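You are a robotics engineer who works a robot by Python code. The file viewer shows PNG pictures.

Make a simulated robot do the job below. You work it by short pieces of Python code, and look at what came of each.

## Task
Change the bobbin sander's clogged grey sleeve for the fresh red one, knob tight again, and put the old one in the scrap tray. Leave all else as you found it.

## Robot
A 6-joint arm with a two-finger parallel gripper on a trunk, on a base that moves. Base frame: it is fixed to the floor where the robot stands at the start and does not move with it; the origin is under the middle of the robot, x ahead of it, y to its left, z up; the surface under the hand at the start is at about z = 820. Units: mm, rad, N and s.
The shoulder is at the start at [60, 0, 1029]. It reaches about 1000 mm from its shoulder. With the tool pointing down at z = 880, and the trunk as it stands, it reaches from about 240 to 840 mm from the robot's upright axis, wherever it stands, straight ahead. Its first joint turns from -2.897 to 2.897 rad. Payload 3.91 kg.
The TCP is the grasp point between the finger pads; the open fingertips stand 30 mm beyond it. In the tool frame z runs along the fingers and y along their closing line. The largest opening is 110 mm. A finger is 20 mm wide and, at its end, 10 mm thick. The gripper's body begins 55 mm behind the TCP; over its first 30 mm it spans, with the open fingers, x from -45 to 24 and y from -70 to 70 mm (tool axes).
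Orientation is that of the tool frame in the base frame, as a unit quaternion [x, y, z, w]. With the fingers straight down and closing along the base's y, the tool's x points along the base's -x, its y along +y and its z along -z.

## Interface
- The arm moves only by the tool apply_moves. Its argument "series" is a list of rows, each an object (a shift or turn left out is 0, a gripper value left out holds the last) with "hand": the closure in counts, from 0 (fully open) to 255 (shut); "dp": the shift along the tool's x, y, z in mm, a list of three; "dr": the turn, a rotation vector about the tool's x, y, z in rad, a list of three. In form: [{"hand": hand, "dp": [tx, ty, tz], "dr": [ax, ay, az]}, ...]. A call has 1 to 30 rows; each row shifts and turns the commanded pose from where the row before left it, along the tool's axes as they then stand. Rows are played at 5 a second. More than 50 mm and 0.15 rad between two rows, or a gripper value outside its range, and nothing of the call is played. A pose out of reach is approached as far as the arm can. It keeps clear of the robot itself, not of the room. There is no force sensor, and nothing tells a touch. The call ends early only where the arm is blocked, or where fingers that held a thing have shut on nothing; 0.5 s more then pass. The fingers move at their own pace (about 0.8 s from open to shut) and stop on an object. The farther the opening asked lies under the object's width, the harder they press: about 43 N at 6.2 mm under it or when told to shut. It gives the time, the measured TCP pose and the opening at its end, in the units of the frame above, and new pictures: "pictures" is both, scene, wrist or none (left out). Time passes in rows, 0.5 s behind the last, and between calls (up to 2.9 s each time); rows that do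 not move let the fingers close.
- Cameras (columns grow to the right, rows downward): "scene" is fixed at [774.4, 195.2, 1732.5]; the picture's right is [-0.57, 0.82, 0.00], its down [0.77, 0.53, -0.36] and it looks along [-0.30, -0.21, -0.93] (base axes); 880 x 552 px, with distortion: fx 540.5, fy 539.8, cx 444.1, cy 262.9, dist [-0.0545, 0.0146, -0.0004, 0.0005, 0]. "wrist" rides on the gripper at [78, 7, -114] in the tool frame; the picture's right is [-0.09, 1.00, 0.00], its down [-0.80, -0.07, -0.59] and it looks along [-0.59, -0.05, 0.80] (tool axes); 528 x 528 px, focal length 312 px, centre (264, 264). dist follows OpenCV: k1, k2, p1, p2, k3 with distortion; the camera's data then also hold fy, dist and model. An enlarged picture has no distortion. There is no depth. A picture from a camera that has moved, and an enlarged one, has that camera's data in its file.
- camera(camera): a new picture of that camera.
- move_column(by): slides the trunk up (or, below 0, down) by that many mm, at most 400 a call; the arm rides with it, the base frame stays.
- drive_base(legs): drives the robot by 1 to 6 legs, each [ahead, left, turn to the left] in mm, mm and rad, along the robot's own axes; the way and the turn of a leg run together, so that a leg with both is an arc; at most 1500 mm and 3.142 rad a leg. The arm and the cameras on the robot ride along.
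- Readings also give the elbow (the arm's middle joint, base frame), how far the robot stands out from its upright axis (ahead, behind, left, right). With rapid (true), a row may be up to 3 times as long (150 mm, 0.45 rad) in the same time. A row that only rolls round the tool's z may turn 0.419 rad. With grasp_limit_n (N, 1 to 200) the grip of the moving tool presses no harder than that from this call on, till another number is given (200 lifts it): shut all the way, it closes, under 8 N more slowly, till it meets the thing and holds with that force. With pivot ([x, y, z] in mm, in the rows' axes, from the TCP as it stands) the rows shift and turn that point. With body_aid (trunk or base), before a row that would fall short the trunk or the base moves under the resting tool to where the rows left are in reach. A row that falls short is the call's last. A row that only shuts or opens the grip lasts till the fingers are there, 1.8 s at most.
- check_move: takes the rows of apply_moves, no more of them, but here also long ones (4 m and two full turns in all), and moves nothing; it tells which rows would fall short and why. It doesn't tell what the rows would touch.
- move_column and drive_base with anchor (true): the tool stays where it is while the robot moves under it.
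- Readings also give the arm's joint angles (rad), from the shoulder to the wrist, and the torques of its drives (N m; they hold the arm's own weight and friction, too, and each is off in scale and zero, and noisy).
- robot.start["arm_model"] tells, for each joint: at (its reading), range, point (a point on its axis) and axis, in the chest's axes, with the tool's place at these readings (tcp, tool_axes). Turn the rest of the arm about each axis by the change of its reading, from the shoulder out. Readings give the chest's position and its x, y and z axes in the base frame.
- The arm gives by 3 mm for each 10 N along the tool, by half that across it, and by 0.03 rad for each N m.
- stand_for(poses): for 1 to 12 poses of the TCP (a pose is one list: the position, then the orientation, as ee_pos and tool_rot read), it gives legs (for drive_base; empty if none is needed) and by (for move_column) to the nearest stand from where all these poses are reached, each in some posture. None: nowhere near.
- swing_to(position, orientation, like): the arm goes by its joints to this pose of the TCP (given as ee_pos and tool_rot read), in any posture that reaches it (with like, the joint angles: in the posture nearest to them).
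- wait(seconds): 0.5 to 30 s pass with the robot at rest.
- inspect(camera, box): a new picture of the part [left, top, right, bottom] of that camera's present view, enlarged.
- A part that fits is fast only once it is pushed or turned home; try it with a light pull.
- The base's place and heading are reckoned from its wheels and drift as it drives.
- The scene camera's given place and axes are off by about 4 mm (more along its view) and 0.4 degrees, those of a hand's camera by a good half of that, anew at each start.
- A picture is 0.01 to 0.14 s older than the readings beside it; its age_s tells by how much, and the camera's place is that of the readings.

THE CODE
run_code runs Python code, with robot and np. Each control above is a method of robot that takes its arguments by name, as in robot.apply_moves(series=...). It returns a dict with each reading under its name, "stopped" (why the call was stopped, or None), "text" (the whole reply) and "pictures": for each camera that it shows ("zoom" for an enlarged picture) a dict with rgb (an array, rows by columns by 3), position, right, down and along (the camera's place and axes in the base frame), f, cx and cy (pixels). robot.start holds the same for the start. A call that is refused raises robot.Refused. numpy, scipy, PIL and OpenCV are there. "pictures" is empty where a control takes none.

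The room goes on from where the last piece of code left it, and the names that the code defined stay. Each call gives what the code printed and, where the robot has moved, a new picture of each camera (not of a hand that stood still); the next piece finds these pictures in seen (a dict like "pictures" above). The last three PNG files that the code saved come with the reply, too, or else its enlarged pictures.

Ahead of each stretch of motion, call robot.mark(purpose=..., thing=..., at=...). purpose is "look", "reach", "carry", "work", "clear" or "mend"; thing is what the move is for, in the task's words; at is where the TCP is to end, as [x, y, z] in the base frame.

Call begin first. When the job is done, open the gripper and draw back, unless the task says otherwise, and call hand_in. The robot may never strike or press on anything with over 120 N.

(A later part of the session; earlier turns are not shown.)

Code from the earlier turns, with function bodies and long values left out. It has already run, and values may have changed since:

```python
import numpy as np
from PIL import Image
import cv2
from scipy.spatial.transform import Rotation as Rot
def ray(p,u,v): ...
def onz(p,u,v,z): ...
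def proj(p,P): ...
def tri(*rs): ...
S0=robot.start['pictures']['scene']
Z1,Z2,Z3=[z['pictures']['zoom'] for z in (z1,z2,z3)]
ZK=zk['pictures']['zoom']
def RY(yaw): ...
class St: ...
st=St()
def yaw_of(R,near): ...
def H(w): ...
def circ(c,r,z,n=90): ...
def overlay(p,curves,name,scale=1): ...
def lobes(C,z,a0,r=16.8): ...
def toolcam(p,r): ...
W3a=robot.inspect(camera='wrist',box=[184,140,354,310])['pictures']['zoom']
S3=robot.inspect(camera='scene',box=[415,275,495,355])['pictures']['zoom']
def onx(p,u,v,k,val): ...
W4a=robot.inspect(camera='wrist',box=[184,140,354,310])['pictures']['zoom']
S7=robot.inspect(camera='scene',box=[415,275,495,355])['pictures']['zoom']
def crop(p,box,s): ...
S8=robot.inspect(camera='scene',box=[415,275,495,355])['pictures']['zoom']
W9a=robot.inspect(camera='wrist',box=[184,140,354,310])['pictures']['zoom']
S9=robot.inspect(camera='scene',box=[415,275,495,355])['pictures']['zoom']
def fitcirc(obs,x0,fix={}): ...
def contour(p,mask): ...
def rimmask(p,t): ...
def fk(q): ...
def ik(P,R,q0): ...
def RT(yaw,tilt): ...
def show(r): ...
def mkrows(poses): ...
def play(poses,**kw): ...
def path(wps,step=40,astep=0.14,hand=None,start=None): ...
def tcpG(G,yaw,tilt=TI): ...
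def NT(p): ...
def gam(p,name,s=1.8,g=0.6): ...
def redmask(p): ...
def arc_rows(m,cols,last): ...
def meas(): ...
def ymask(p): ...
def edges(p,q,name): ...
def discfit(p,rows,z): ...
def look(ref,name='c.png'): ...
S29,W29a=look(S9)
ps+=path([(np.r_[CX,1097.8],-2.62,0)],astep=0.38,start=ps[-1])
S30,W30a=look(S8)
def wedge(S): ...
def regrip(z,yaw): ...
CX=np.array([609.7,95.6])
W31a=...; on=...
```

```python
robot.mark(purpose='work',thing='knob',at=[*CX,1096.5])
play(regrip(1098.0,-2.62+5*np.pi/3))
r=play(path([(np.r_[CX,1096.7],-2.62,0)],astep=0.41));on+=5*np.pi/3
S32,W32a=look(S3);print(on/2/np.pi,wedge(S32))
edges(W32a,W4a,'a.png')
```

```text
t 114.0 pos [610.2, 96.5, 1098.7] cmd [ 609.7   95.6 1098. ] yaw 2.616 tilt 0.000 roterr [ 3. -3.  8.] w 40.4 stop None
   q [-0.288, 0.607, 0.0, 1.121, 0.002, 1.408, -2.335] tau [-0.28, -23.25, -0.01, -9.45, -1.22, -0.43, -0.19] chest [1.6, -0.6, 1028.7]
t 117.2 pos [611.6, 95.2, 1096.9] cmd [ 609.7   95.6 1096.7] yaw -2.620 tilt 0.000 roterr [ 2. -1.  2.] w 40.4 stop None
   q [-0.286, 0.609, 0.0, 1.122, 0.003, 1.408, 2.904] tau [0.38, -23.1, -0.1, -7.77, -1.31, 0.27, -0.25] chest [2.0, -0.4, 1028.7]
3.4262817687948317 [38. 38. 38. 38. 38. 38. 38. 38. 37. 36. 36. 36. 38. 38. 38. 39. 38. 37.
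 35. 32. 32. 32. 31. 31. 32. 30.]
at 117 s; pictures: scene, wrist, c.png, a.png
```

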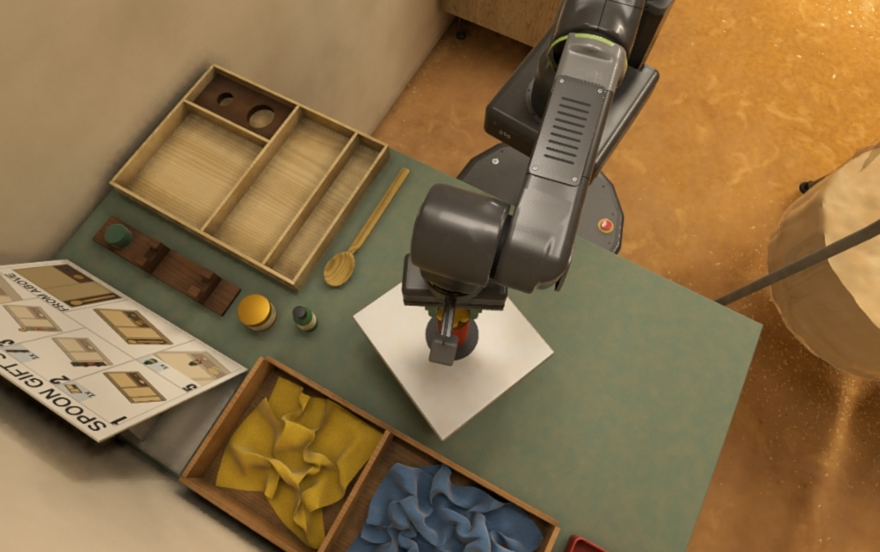

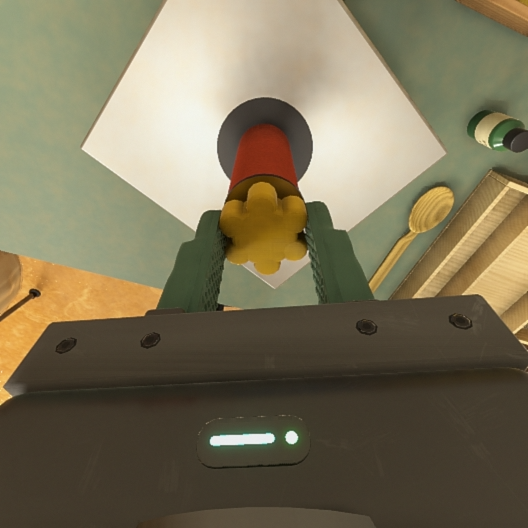

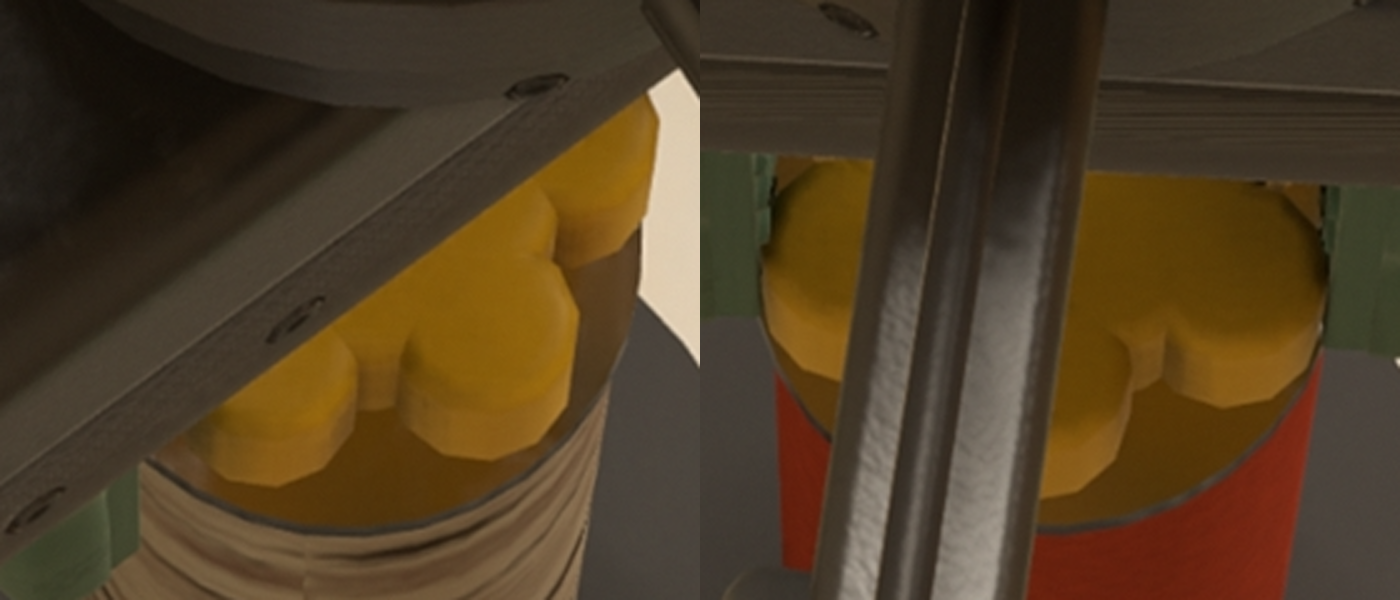

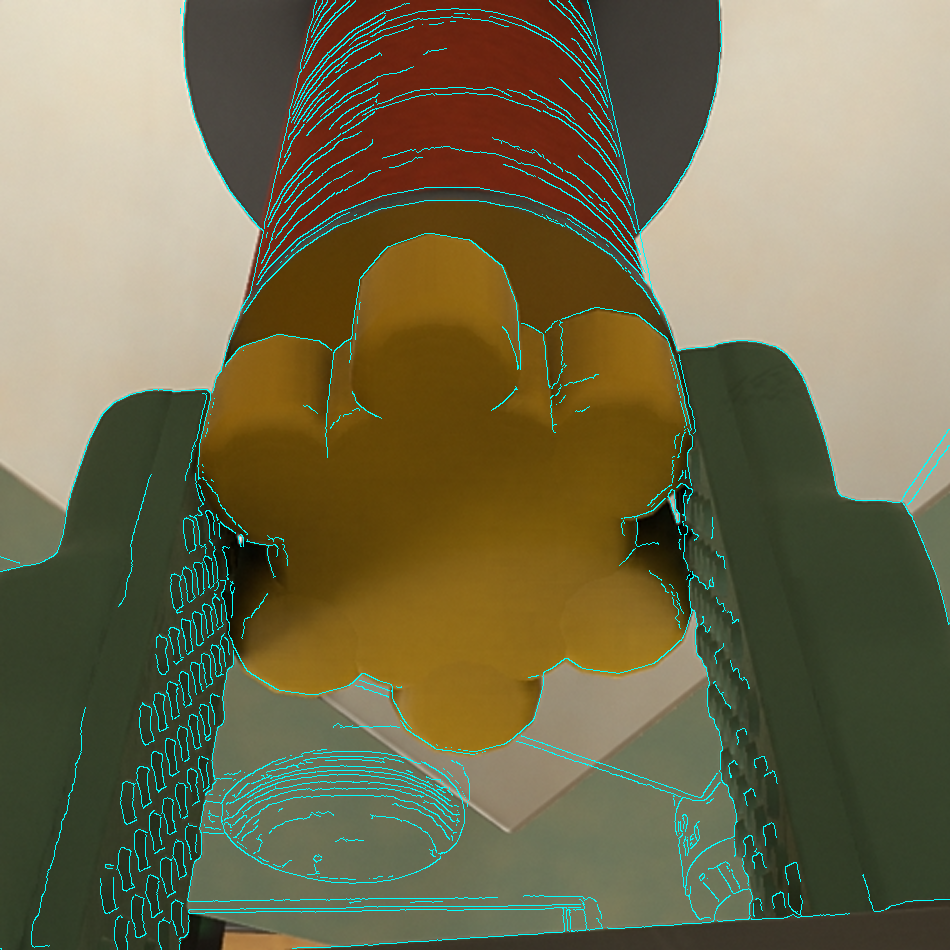

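```python
robot.mark(purpose='work',thing='knob',at=[*CX,1096.6])
CX=np.array([609.7,95.7])
play(regrip(1097.3,-2.62+5*np.pi/3),grasp_limit_n=45)
def state(r):
    e=(Rot.from_quat(r['tool_rot'])*st.R.inv()).as_rotvec()[2]
    return r['joint torques'][6]+0.2,e,r['gripper_width']
r=play(path([(np.r_[CX,1097.0],st.yaw-1.2,0)],astep=0.25));on+=1.2
while st.yaw>-2.45:
    tq,e,w=state(r)
    if tq>0.17 or e>0.016 or w>40.9: break
    r=play([(st.p-[0,0,0.02],st.yaw-0.11,0,None),(st.p-[0,0,0.04],st.yaw-0.22,0,None)]);on+=0.22
print('turns',on/2/np.pi,state(r))
S33,W33a=look(S3);print(wedge(S33));edges(W33a,W4a,'a.png')
```

```text
t 122.3 pos [610.0, 96.1, 1098.1] cmd [ 609.7   95.7 1097.3] yaw 2.616 tilt 0.000 roterr [ 3. -3.  8.] w 40.4 stop None
   q [-0.288, 0.607, 0.0, 1.122, 0.002, 1.407, -2.335] tau [0.13, -20.99, -0.07, -8.52, -1.01, -0.33, -0.24] chest [1.4, -0.6, 1028.7]
t 123.9 pos [610.3, 96.4, 1097.9] cmd [ 609.7   95.7 1097. ] yaw 1.416 tilt 0.000 roterr [-2. -4.  5.] w 40.4 stop None
   q [-0.29, 0.607, 0.0, 1.124, -0.002, 1.405, -1.131] tau [0.42, -21.21, -0.09, -7.44, -0.95, 0.57, -0.17] chest [1.9, -0.4, 1028.7]
t 124.6 pos [610.5, 96.4, 1097.8] cmd [ 609.7    95.7  1096.96] yaw 1.196 tilt 0.000 roterr [-4. -5.  5.] w 40.4 stop None
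   q [-0.29, 0.607, 0.0, 1.124, -0.002, 1.407, -0.908] tau [0.63, -21.3, -0.1, -7.8, -0.82, 0.92, -0.2] chest [1.9, -0.4, 1028.7]
t 125.3 pos [609.8, 95.4, 1098.0] cmd [ 609.7    95.7  1096.92] yaw 0.976 tilt 0.000 roterr [-3. -4.  1.] w 40.4 stop None
   q [-0.29, 0.609, 0.0, 1.122, -0.002, 1.407, -0.686] tau [0.54, -21.62, -0.05, -7.26, -0.95, 0.43, -0.23] chest [1.8, -0.5, 1028.7]
t 126.0 pos [609.8, 95.3, 1097.9] cmd [ 609.7    95.7  1096.88] yaw 0.756 tilt 0.000 roterr [-1. -3.  0.] w 40.4 stop None
   q [-0.29, 0.609, 0.0, 1.122, -0.002, 1.408, -0.468] tau [0.63, -21.04, 0.0, -7.62, -0.94, 0.63, -0.19] chest [1.9, -0.4, 1028.7]
t 126.8 pos [609.9, 95.2, 1097.9] cmd [ 609.7    95.7  1096.84] yaw 0.536 tilt 0.000 roterr [-2. -1. -1.] w 40.4 stop None
   q [-0.288, 0.609, 0.0, 1.121, 0.0, 1.408, -0.248] tau [0.65, -21.26, -0.01, -7.54, -0.92, 0.61, -0.18] chest [1.9, -0.4, 1028.7]
t 127.5 pos [610.0, 95.1, 1097.8] cmd [ 609.7   95.7 1096.8] yaw 0.316 tilt 0.000 roterr [2. 0. 3.] w 40.4 stop None
   q [-0.288, 0.609, 0.0, 1.121, 0.0, 1.408, -0.031] tau [0.67, -21.28, 0.0, -7.51, -0.87, 0.6, -0.18] chest [1.9, -0.4, 1028.7]
t 128.2 pos [610.0, 95.0, 1097.8] cmd [ 609.7    95.7  1096.76] yaw 0.096 tilt 0.000 roterr [2. 2. 0.] w 40.4 stop None
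   q [-0.288, 0.609, 0.0, 1.121, 0.002, 1.408, 0.19] tau [0.73, -21.6, 0.02, -7.33, -0.86, 0.46, -0.2] chest [1.8, -0.4, 1028.7]
t 128.9 pos [610.0, 94.9, 1097.7] cmd [ 609.7    95.7  1096.72] yaw -0.124 tilt 0.000 roterr [ 2. -2.  4.] w 40.4 stop None
   q [-0.288, 0.609, 0.0, 1.122, 0.002, 1.407, 0.41] tau [-0.64, -21.77, 0.03, -7.02, -0.61, 0.83, -0.2] chest [2.0, -0.7, 1028.7]
t 129.6 pos [609.5, 93.4, 1097.5] cmd [ 609.7    95.7  1096.68] yaw -0.344 tilt 0.000 roterr [ 4. -1.  5.] w 40.4 stop None
   q [-0.286, 0.609, 0.0, 1.122, 0.002, 1.407, 0.627] tau [0.45, -21.71, -0.12, -7.24, -0.86, 0.45, -0.18] chest [1.8, -0.5, 1028.7]
t 130.3 pos [609.4, 93.3, 1097.4] cmd [ 609.7    95.7  1096.64] yaw -0.564 tilt 0.000 roterr [ 3. -3.  1.] w 40.4 stop None
   q [-0.286, 0.609, 0.0, 1.122, 0.002, 1.407, 0.85] tau [0.92, -21.41, -0.05, -7.29, -0.74, 0.53, -0.24] chest [1.8, -0.4, 1028.7]
t 131.0 pos [609.3, 93.2, 1097.4] cmd [ 609.7   95.7 1096.6] yaw -0.784 tilt 0.000 roterr [ 1. -3.  9.] w 40.4 stop None
   q [-0.286, 0.609, 0.0, 1.124, 0.002, 1.405, 1.059] tau [0.61, -21.75, -0.06, -7.31, -0.95, 0.47, 0.01] chest [1.8, -0.4, 1028.7]
turns 3.9674085753072736 (0.21000000000000002, np.float64(0.008889060733649668), 40.4)
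[34. 34. 34. 33. 34. 33. 32. 32. 32. 30. 30. 29. 30. 31. 32. 34. 37. 38.
 39. 41. 42. 42. 43. 43. 43. 44.]
at 131 s; pictures: scene, wrist, c.png, a.png
```

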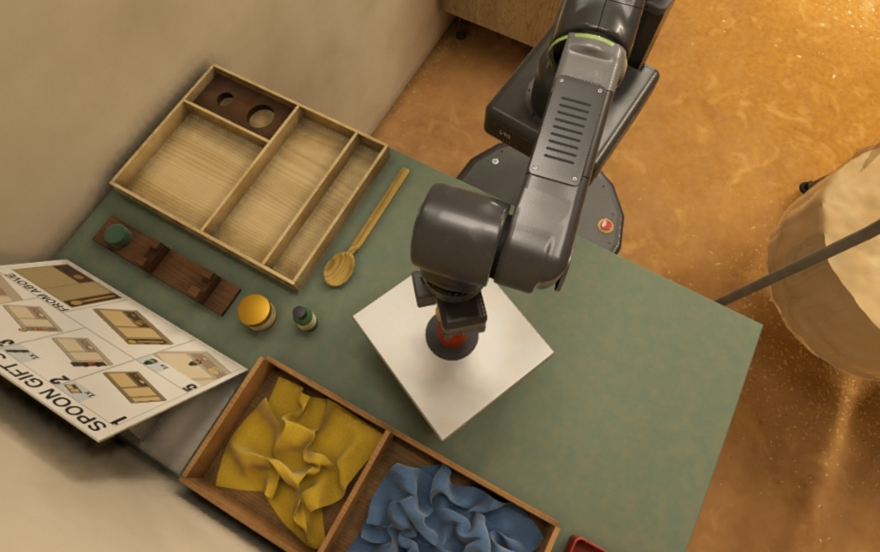

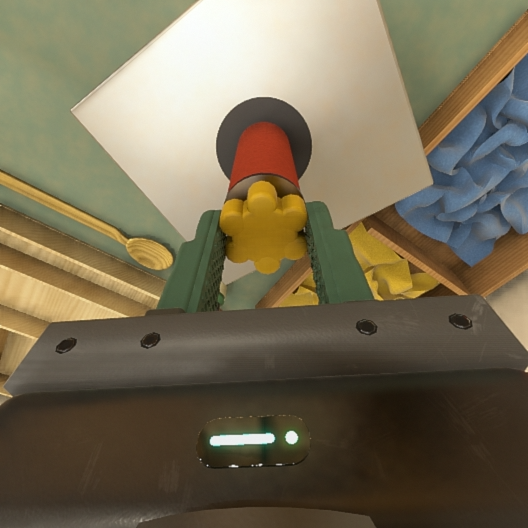

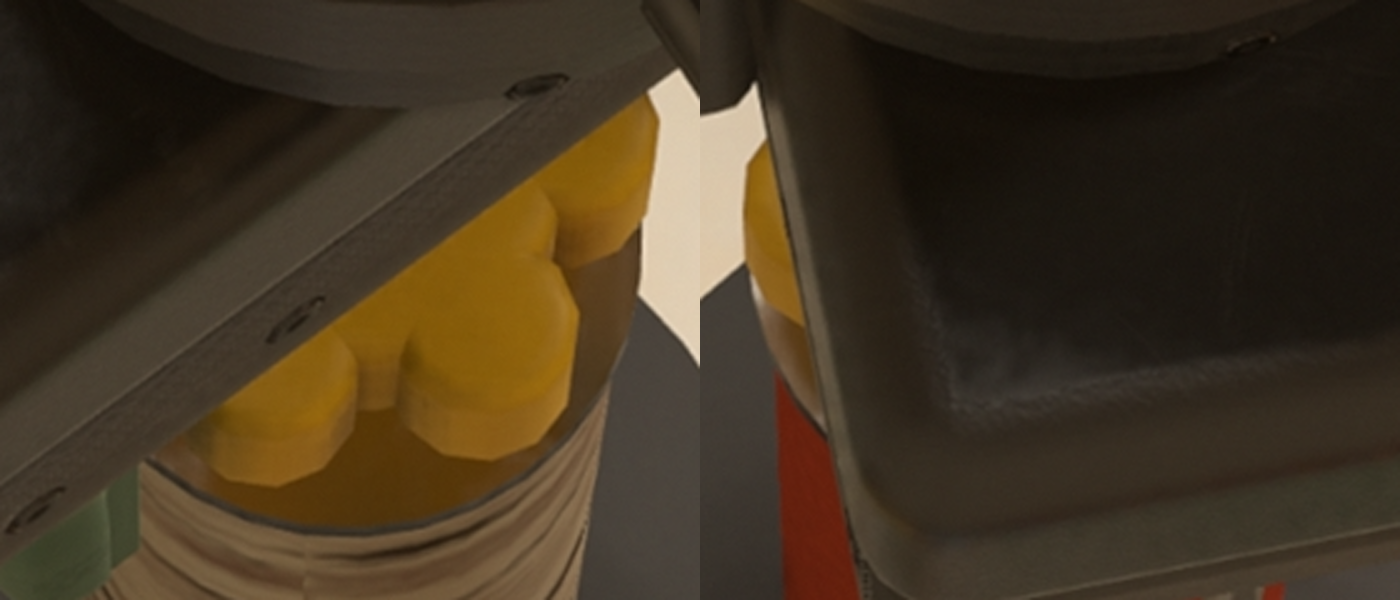

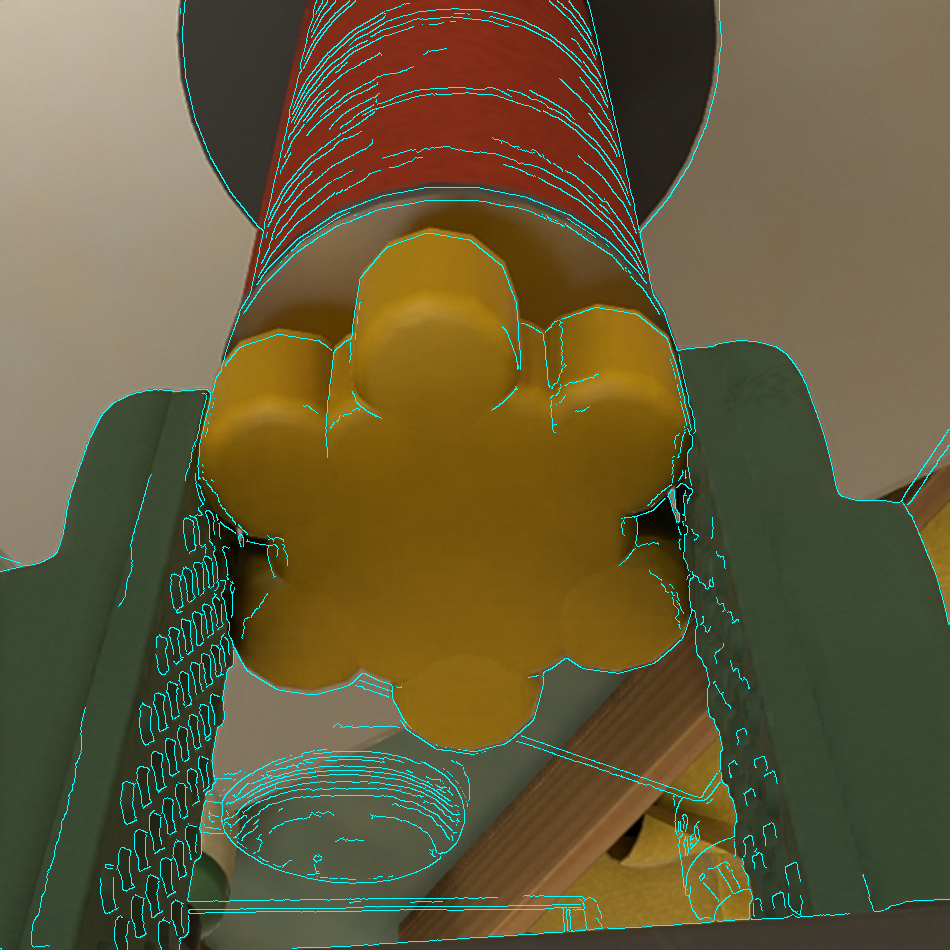

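```python
robot.mark(purpose='work',thing='knob',at=st.p.tolist())
for i in range(7):
    r=play([(st.p,st.yaw-0.08,0,None)]);on+=0.08
    tq,e,w=state(r);print('   turns %.3f torque %.2f lag %.3f w %.1f'%(on/2/np.pi,tq,e,w))
    if tq>0.7 or w>41.0: break
S34,W34a=look(S33);edges(W34a,W33a,'a.png')
```

```text
t 131.5 pos [609.3, 93.2, 1097.4] cmd [ 609.7   95.7 1096.6] yaw -0.864 tilt 0.000 roterr [ 1. -3.  4.] w 40.4 stop None
   q [-0.286, 0.609, 0.0, 1.124, 0.002, 1.405, 1.147] tau [0.19, -21.36, -0.03, -7.27, -1.21, 0.66, -0.17] chest [1.8, -0.4, 1028.7]
   turns 3.980 torque 0.03 lag 0.004 w 40.4
t 132.0 pos [609.3, 93.2, 1097.4] cmd [ 609.7   95.7 1096.6] yaw -0.944 tilt 0.000 roterr [ 4. -2.  6.] w 40.4 stop None
   q [-0.286, 0.607, 0.0, 1.124, 0.002, 1.405, 1.223] tau [0.58, -21.77, -0.01, -7.03, -1.0, 0.28, -0.16] chest [1.8, -0.4, 1028.7]
   turns 3.993 torque 0.04 lag 0.006 w 40.4
t 132.5 pos [609.3, 93.1, 1097.3] cmd [ 609.7   95.7 1096.6] yaw -1.024 tilt 0.000 roterr [ 3. -4.  5.] w 40.4 stop None
   q [-0.286, 0.607, 0.0, 1.124, 0.002, 1.405, 1.306] tau [0.51, -21.49, 0.04, -7.31, -0.98, 0.46, -0.17] chest [1.8, -0.4, 1028.7]
   turns 4.006 torque 0.03 lag 0.005 w 40.4
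t 133.0 pos [609.2, 93.1, 1097.3] cmd [ 609.7   95.7 1096.6] yaw -1.104 tilt 0.000 roterr [ 1. -3.  3.] w 40.4 stop None
   q [-0.286, 0.607, 0.0, 1.124, 0.0, 1.405, 1.389] tau [0.35, -21.74, -0.16, -7.0, -1.11, 0.31, -0.19] chest [1.8, -0.4, 1028.7]
   turns 4.018 torque 0.01 lag 0.003 w 40.4
t 133.5 pos [609.2, 93.1, 1097.3] cmd [ 609.7   95.7 1096.6] yaw -1.184 tilt 0.000 roterr [ 2. -1.  7.] w 40.4 stop None
   q [-0.288, 0.607, 0.0, 1.126, 0.0, 1.403, 1.466] tau [-0.8, -21.93, -0.02, -6.72, -0.71, 0.56, -0.15] chest [2.0, -0.6, 1028.7]
   turns 4.031 torque 0.05 lag 0.007 w 40.4
t 134.0 pos [609.1, 93.1, 1097.3] cmd [ 609.7   95.7 1096.6] yaw -1.264 tilt 0.000 roterr [ 2. -1.  4.] w 40.4 stop None
   q [-0.288, 0.607, 0.0, 1.126, 0.0, 1.403, 1.548] tau [0.48, -21.39, 0.14, -7.54, -0.77, 0.64, -0.2] chest [1.9, -0.5, 1028.7]
   turns 4.044 torque 0.00 lag 0.004 w 40.4
t 134.5 pos [609.1, 93.1, 1097.3] cmd [ 609.7   95.7 1096.6] yaw -1.344 tilt 0.000 roterr [ 2. -4.  6.] w 40.3 stop None
   q [-0.288, 0.609, 0.0, 1.124, 0.0, 1.403, 1.625] tau [0.04, -21.08, -0.09, -8.23, -0.89, -0.14, -0.19] chest [1.5, -0.6, 1028.7]
   turns 4.057 torque 0.01 lag 0.006 w 40.3
at 134 s; pictures: scene, wrist, c.png, a.png
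```

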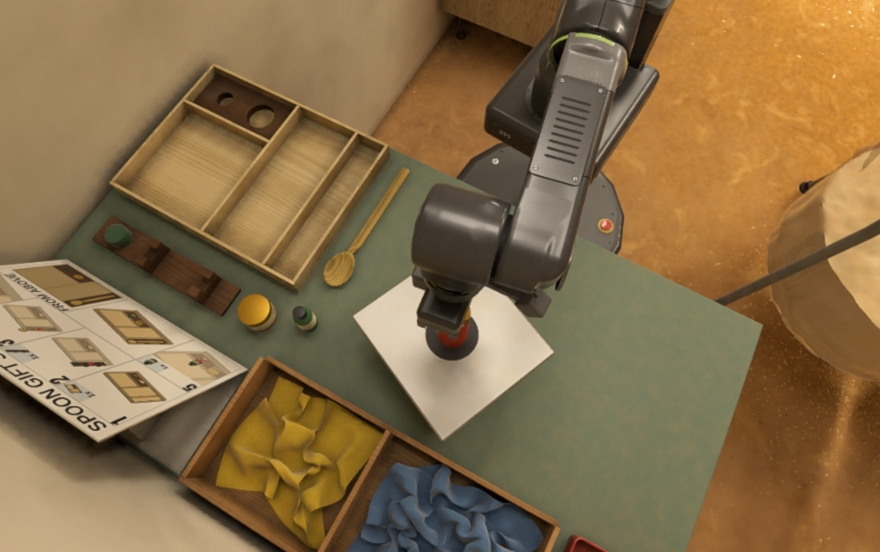

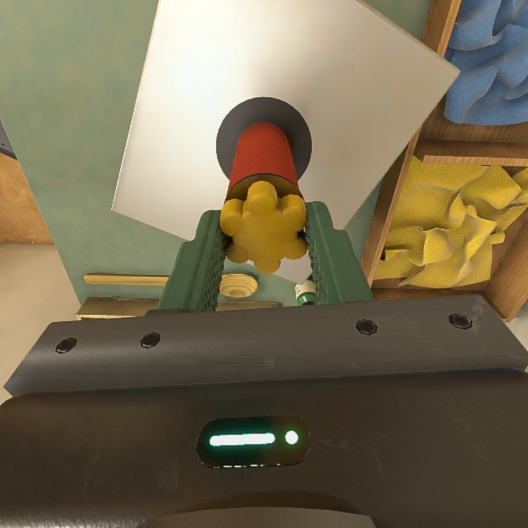

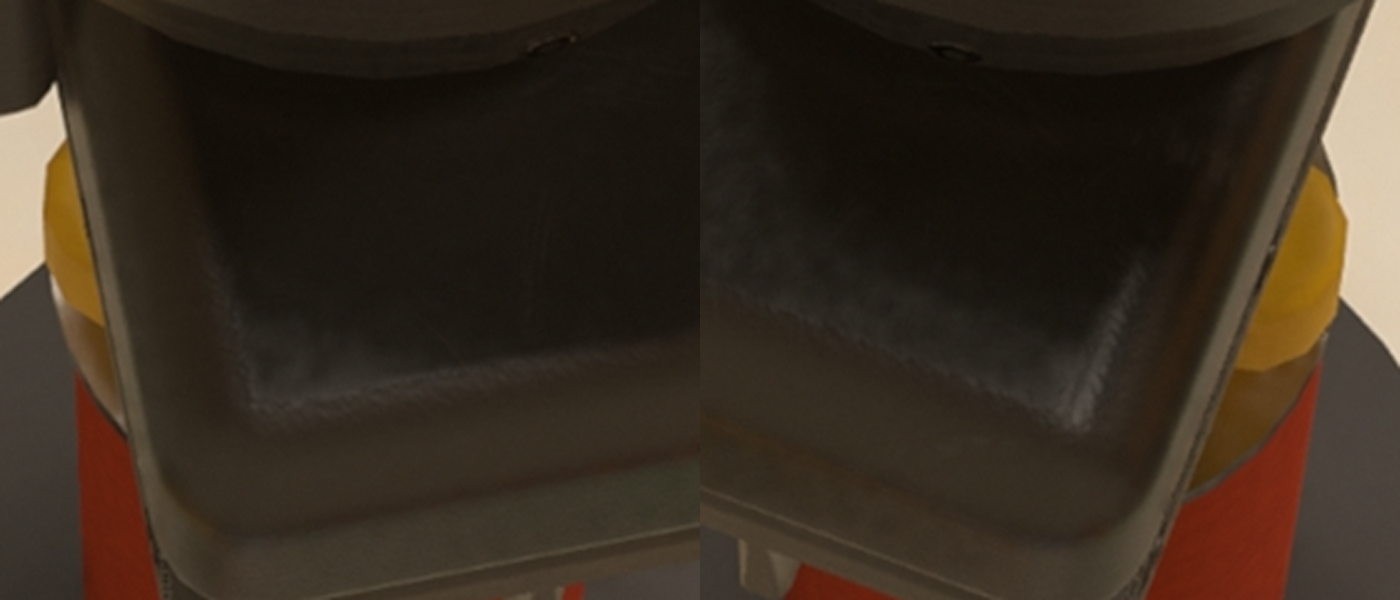

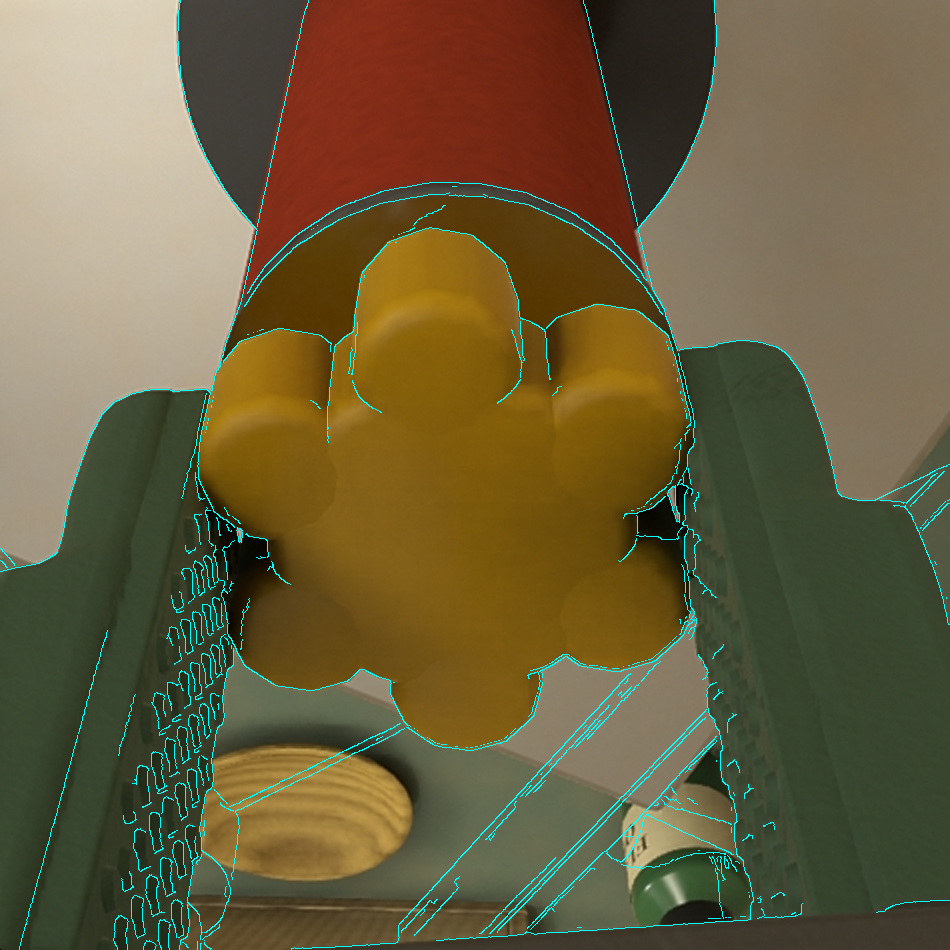

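```python
def hp(p):
    a=p['rgb'][...,0].astype(np.float32);return cv2.GaussianBlur(a,(0,0),1.0)-cv2.GaussianBlur(a,(0,0),5)
def ncc(a,b): a=a-a.mean();b=b-b.mean();return float((a*b).sum()/np.sqrt((a*a).sum()*(b*b).sum()))
sl=(slice(3,85),slice(190,305))
print(ncc(hp(W33a)[sl],hp(W34a)[sl]),ncc(hp(W31a)[sl],hp(W32a)[sl]),ncc(hp(W32a)[sl],hp(W33a)[sl]))
def unwrap(p):
    T=NT(p);th=np.radians(np.arange(-60,60,0.5));zs=np.arange(44,105,0.5)
    TH,ZZ=np.meshgrid(th,zs);P=np.stack([21.4*np.cos(TH)-0.3,21.4*np.sin(TH)-0.3,ZZ],-1).reshape(-1,3)
    uv=proj(T,P).reshape(*TH.shape,2).astype(np.float32)
    return cv2.remap(hp(p),uv[...,0],uv[...,1],cv2.INTER_LINEAR)
for a,b in ((W33a,W34a),(W31a,W32a),(W3a,W4a)):
    ua,ub=unwrap(a),unwrap(b)
    m=cv2.matchTemplate(ub,ua[20:-15,85:155],cv2.TM_CCOEFF_NORMED);_,mx,_,loc=cv2.minMaxLoc(m)
    print('shift deg',(loc[0]-85)/2,'dz',(loc[1]-20)/2,mx,m.std())
Image.fromarray(cv2.resize(np.clip(128+30*np.vstack([unwrap(W33a),unwrap(W34a)]),0,255).astype(np.uint8),None,fx=3,fy=3)).save('a.png')
```

```text
-0.0032303109765052795 0.10806504637002945 -0.003994661383330822
shift deg -33.5 dz 0.0 0.6664080619812012 0.0901713
shift deg 0.5 dz -2.0 0.894607663154602 0.085358806
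shift deg 30.5 dz 6.5 0.8757521510124207 0.31966546
at 134 s; pictures: a.png
```

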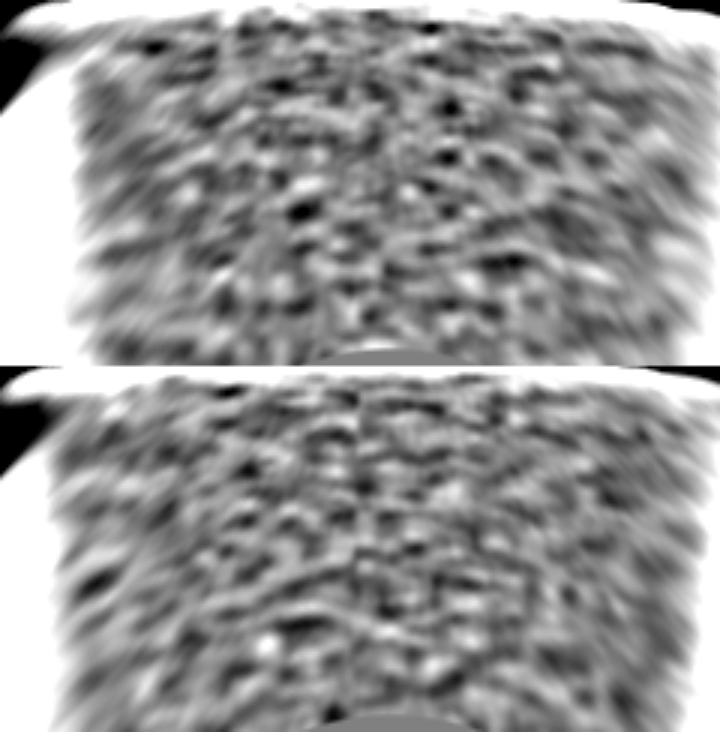

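```python
robot.mark(purpose='work',thing='knob',at=st.p.tolist())
while st.yaw>-2.56:
    r=play([(st.p,st.yaw-0.1,0,None)]);on+=0.1
    tq,e,w=state(r);print('   turns %.3f torque %.2f lag %.3f w %.1f'%(on/2/np.pi,tq,e,w))
    if tq>0.45 or w>41.0: break
S35,W35a=look(S3);edges(W35a,W34a,'a.png');print(wedge(S3));print(wedge(S35))
```

```text
t 135.0 pos [609.1, 93.1, 1097.2] cmd [ 609.7   95.7 1096.6] yaw -1.444 tilt 0.000 roterr [ 0. -3.  8.] w 40.3 stop None
   q [-0.288, 0.607, 0.0, 1.126, 0.0, 1.403, 1.726] tau [0.47, -21.78, -0.06, -7.45, -1.04, 0.57, -0.16] chest [1.7, -0.4, 1028.7]
   turns 4.072 torque 0.04 lag 0.008 w 40.3
t 135.5 pos [609.0, 93.1, 1097.2] cmd [ 609.7   95.7 1096.6] yaw -1.544 tilt 0.000 roterr [ 0. -6.  2.] w 40.3 stop None
   q [-0.288, 0.607, 0.0, 1.126, -0.002, 1.403, 1.829] tau [0.69, -21.7, -0.1, -7.38, -0.88, 0.22, -0.22] chest [1.8, -0.4, 1028.7]
   turns 4.088 torque -0.02 lag 0.002 w 40.3
t 136.0 pos [609.0, 93.1, 1097.2] cmd [ 609.7   95.7 1096.6] yaw -1.644 tilt 0.000 roterr [-0. -3.  7.] w 40.3 stop None
   q [-0.288, 0.607, 0.0, 1.126, -0.002, 1.403, 1.927] tau [0.42, -21.0, -0.04, -7.45, -0.87, 0.62, -0.19] chest [1.8, -0.4, 1028.7]
   turns 4.104 torque 0.01 lag 0.007 w 40.3
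t 136.5 pos [609.0, 93.2, 1097.2] cmd [ 609.7   95.7 1096.6] yaw -1.744 tilt 0.000 roterr [-2. -4.  5.] w 40.3 stop None
   q [-0.288, 0.609, 0.0, 1.124, -0.002, 1.405, 2.028] tau [0.48, -21.24, -0.11, -8.04, -0.86, -0.76, -0.19] chest [1.4, -0.6, 1028.7]
   turns 4.120 torque 0.01 lag 0.005 w 40.3
t 137.0 pos [610.2, 94.8, 1097.2] cmd [ 609.7   95.7 1096.6] yaw -1.844 tilt 0.000 roterr [-0. -3.  5.] w 40.3 stop None
   q [-0.288, 0.609, 0.0, 1.124, -0.002, 1.405, 2.128] tau [0.16, -20.74, -0.05, -8.71, -0.77, -0.15, -0.18] chest [1.3, -0.6, 1028.7]
   turns 4.136 torque 0.02 lag 0.005 w 40.3
t 137.5 pos [610.2, 94.8, 1097.1] cmd [ 609.7   95.7 1096.6] yaw -1.944 tilt 0.000 roterr [-2. -1.  3.] w 40.3 stop None
   q [-0.288, 0.609, 0.0, 1.124, -0.003, 1.405, 2.231] tau [0.02, -21.02, -0.07, -8.65, -0.75, -0.27, -0.23] chest [1.3, -0.6, 1028.7]
   turns 4.152 torque -0.03 lag 0.003 w 40.3
t 138.0 pos [610.1, 94.8, 1097.1] cmd [ 609.7   95.7 1096.6] yaw -2.044 tilt 0.000 roterr [-2. -4.  5.] w 40.3 stop None
   q [-0.29, 0.609, 0.0, 1.124, -0.003, 1.405, 2.327] tau [0.29, -21.25, -0.05, -8.65, -0.64, -0.41, -0.17] chest [1.4, -0.6, 1028.7]
   turns 4.168 torque 0.03 lag 0.005 w 40.3
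t 138.5 pos [610.1, 94.9, 1097.1] cmd [ 609.7   95.7 1096.6] yaw -2.144 tilt 0.000 roterr [-4. -5.  7.] w 40.3 stop None
   q [-0.29, 0.609, 0.0, 1.126, -0.003, 1.405, 2.426] tau [-0.06, -22.54, -0.1, -9.47, -0.93, -0.64, -0.1] chest [1.5, -0.6, 1028.7]
   turns 4.184 torque 0.10 lag 0.007 w 40.3
t 139.0 pos [610.1, 94.9, 1097.1] cmd [ 609.7   95.7 1096.6] yaw -2.244 tilt 0.000 roterr [-5. -4. 12.] w 40.3 stop None
   q [-0.29, 0.607, 0.0, 1.127, -0.005, 1.403, 2.522] tau [0.65, -23.25, 0.0, -8.73, -0.95, 0.34, -0.11] chest [1.8, -0.4, 1028.7]
   turns 4.200 torque 0.09 lag 0.012 w 40.3
t 139.5 pos [610.0, 95.0, 1097.1] cmd [ 609.7   95.7 1096.6] yaw -2.344 tilt 0.000 roterr [-4. -2. 12.] w 40.3 stop None
   q [-0.29, 0.606, 0.0, 1.127, -0.005, 1.403, 2.623] tau [-0.45, -23.31, -0.01, -7.92, -0.72, 0.26, 0.0] chest [2.3, -0.6, 1028.7]
   turns 4.216 torque 0.20 lag 0.012 w 40.3
t 140.0 pos [610.0, 95.0, 1097.1] cmd [ 609.7   95.7 1096.6] yaw -2.444 tilt 0.000 roterr [-5. -4. 17.] w 40.6 stop None
   q [-0.29, 0.606, 0.0, 1.129, -0.005, 1.403, 2.714] tau [-0.92, -23.3, 0.04, -7.65, -0.55, 0.85, 0.28] chest [3.2, -0.6, 1028.0]
   turns 4.232 torque 0.48 lag 0.017 w 40.6
[10. 10. 10. 10. 10. 10. 10. 10. 10. 10. 10. 11. 14. 19. 28. 35. 37. 33.
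 46. 64. 61. 58. 57. 58. 56. 44.]
[23. 20. 16. 14. 14. 15. 15. 14. 14. 15. 15. 15. 16. 19. 27. 33. 35. 34.
 31. 26. 19. 16. 15. 15. 15. 14.]
at 140 s; pictures: scene, wrist, c.png, a.png
```

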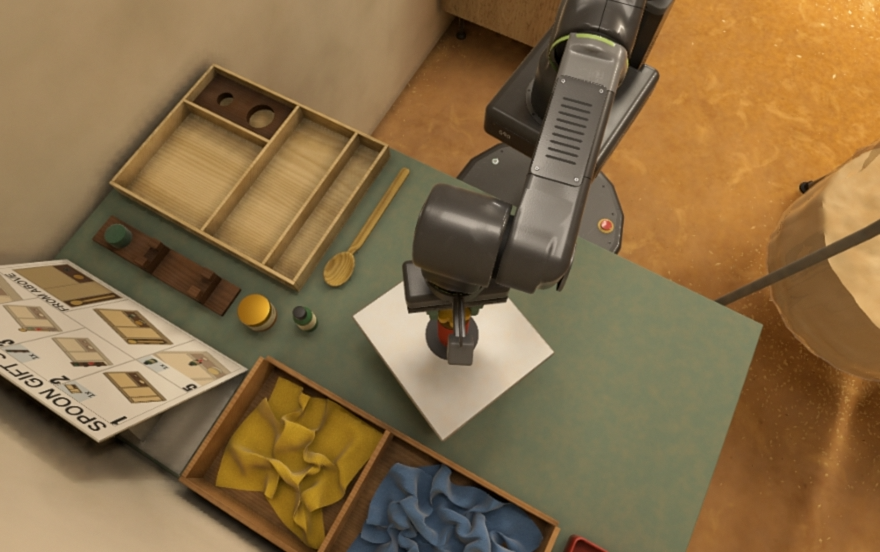

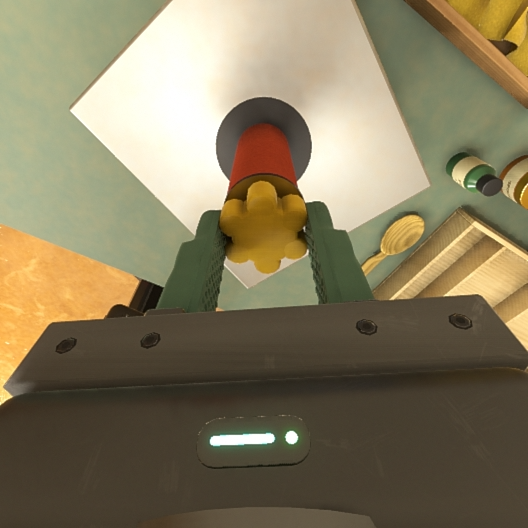

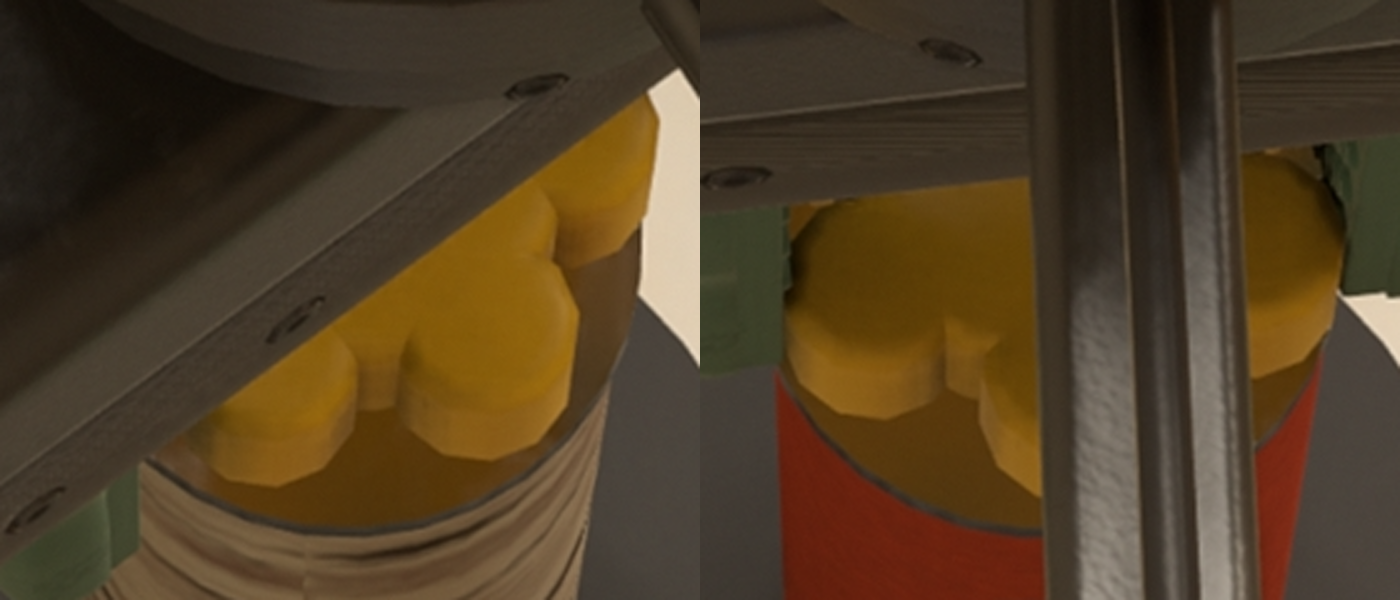

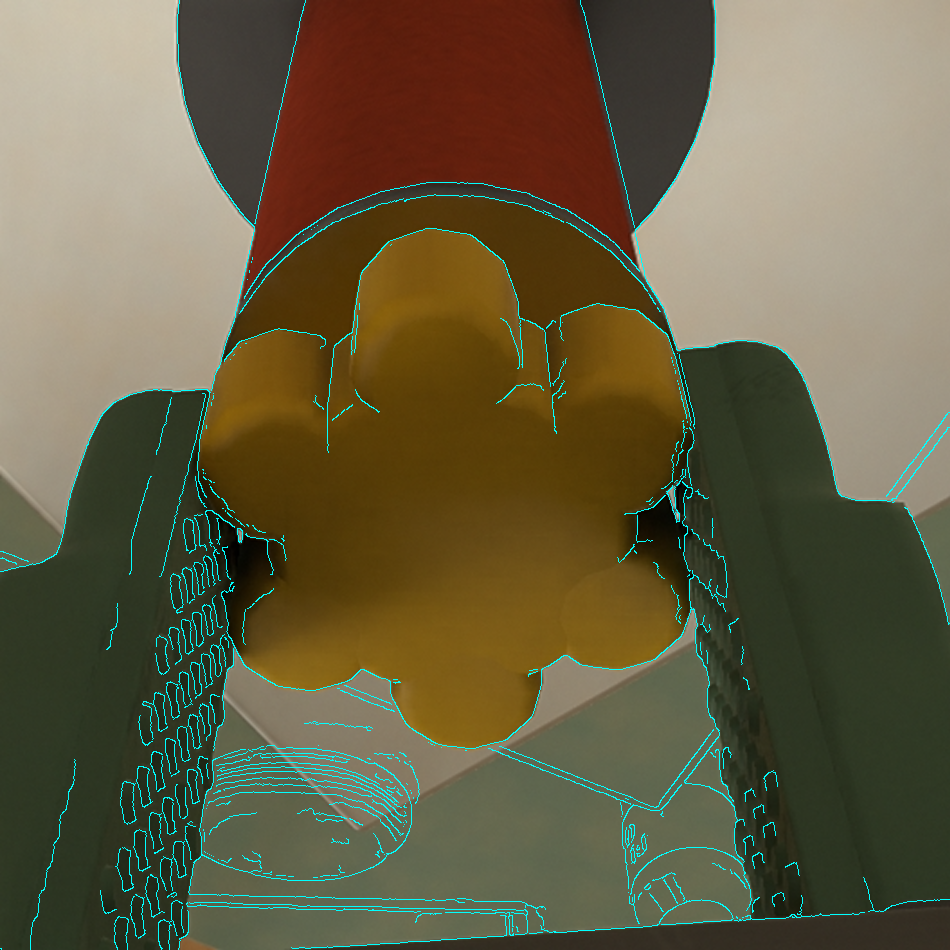

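```python
robot.mark(purpose='work',thing='knob',at=st.p.tolist())
for i in range(4):
    r=play([(st.p,st.yaw-0.05,0,None)]);on+=0.05
    tq,e,w=state(r);print('   turns %.3f torque %.2f lag %.3f w %.1f'%(on/2/np.pi,tq,e,w))
    if tq>0.95 or w>41.3: break
S36,W36a=look(S35);edges(W36a,W35a,'a.png')
```

```text
t 140.4 pos [609.9, 95.0, 1097.1] cmd [ 609.7   95.7 1096.6] yaw -2.494 tilt 0.000 roterr [-3. -3. 25.] w 40.6 stop None
   q [-0.29, 0.606, 0.0, 1.129, -0.005, 1.401, 2.759] tau [0.63, -22.98, -0.14, -8.95, -0.29, 1.21, 0.16] chest [2.9, -0.4, 1028.0]
   turns 4.240 torque 0.36 lag 0.025 w 40.6
t 140.9 pos [610.0, 95.0, 1097.1] cmd [ 609.7   95.7 1096.6] yaw -2.544 tilt 0.000 roterr [-3. -3. 24.] w 40.6 stop None
   q [-0.29, 0.607, 0.0, 1.126, -0.003, 1.405, 2.81] tau [0.25, -23.21, 0.0, -8.78, -1.13, -0.47, 0.42] chest [1.0, 1.1, 1028.8]
   turns 4.248 torque 0.62 lag 0.024 w 40.6
t 141.3 pos [610.0, 95.0, 1097.1] cmd [ 609.7   95.7 1096.6] yaw -2.594 tilt 0.000 roterr [-2. -1. 36.] w 40.6 stop None
   q [-0.29, 0.607, 0.0, 1.127, -0.003, 1.405, 2.848] tau [1.36, -22.92, 0.03, -9.15, -0.45, 0.88, 0.56] chest [1.3, 1.2, 1028.8]
   turns 4.255 torque 0.76 lag 0.036 w 40.6
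t 141.9 pos [610.0, 95.0, 1097.2] cmd [ 609.7   95.7 1096.6] yaw -2.644 tilt 0.000 roterr [-4. -1. 35.] w 40.6 stop None
   q [-0.29, 0.609, 0.0, 1.126, -0.003, 1.407, 2.899] tau [0.41, -23.16, 0.06, -8.89, -1.25, -0.61, 0.84] chest [1.0, 1.1, 1028.8]
   turns 4.263 torque 1.04 lag 0.035 w 40.6
at 142 s; pictures: scene, wrist, c.png, a.png
```

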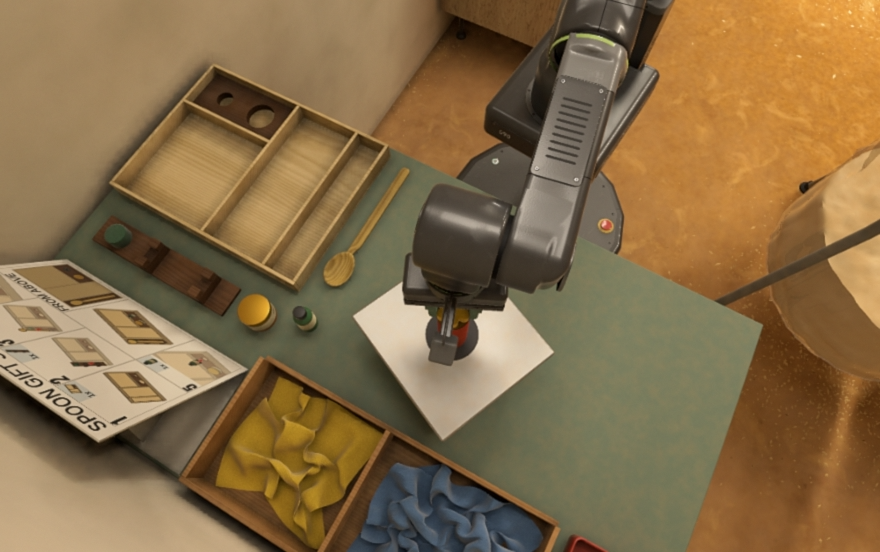

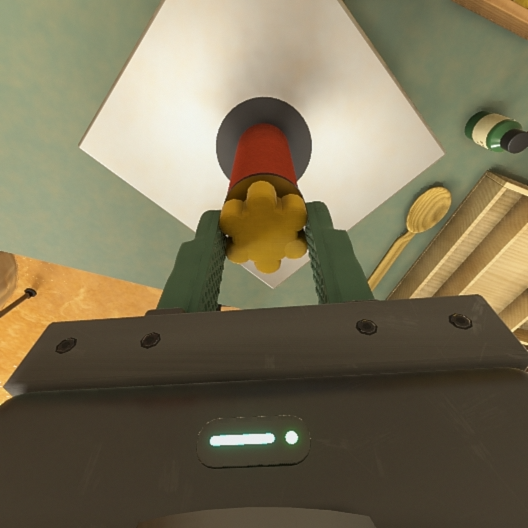

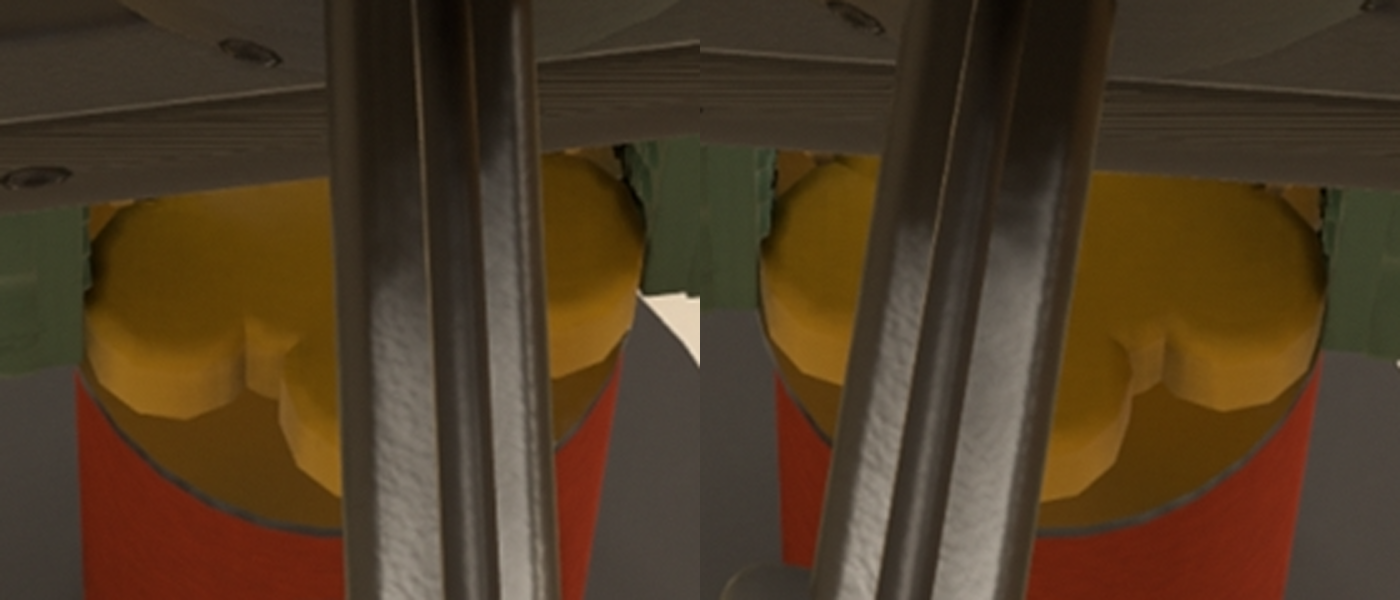

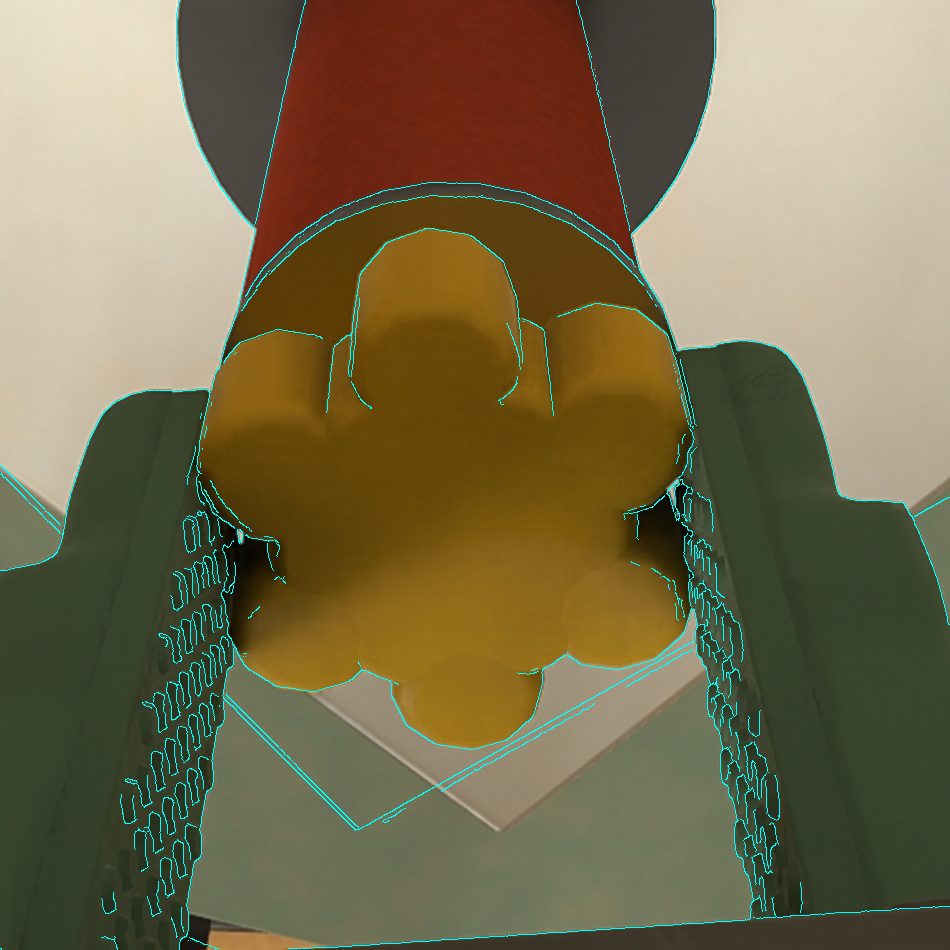

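```python
robot.mark(purpose='clear',thing='knob',at=[530,40,1200])
y=st.yaw+0.035
p1=[(np.r_[CX,1097],y,0,H(70))]*2
p2=path([(np.r_[CX,1140],y,0),([585,78,1180],y+0.05,0),([530,40,1200],y+0.1,0)],step=35,hand=0,start=p1[-1])
r=play(p1+p2)
SF=robot.camera(camera='scene')['pictures']['scene']
SZ=robot.inspect(camera='scene',box=[420,280,490,360])['pictures']['zoom']
Image.fromarray(np.hstack([crop(ZK,(220,50,640,548),1.5),crop(SZ,(220,50,640,548),1.5)])).save('a.png')
Image.fromarray(((SF['rgb'].astype(int)+S0['rgb'])//2).astype(np.uint8)).resize((1320,828)).save('b.png')
ST=robot.inspect(camera='scene',box=[520,452,680,552])['pictures']['zoom']
Image.fromarray(((ST['rgb'].astype(int)+Z3['rgb'])//2).astype(np.uint8)).save('c.png')
```

```text
t 144.0 pos [528.0, 37.5, 1200.4] cmd [ 530.   40. 1200.] yaw -2.509 tilt 0.000 roterr [-4. -1.  6.] w 109.7 stop None
   q [-0.223, 0.356, 0.0, 1.199, -0.005, 1.587, 2.726] tau [-0.98, -16.63, 0.04, -9.56, -0.97, 0.0, -0.15] chest [0.6, 0.8, 1028.8]
at 144 s; pictures: scene, wrist, a.png, b.png, c.png
```

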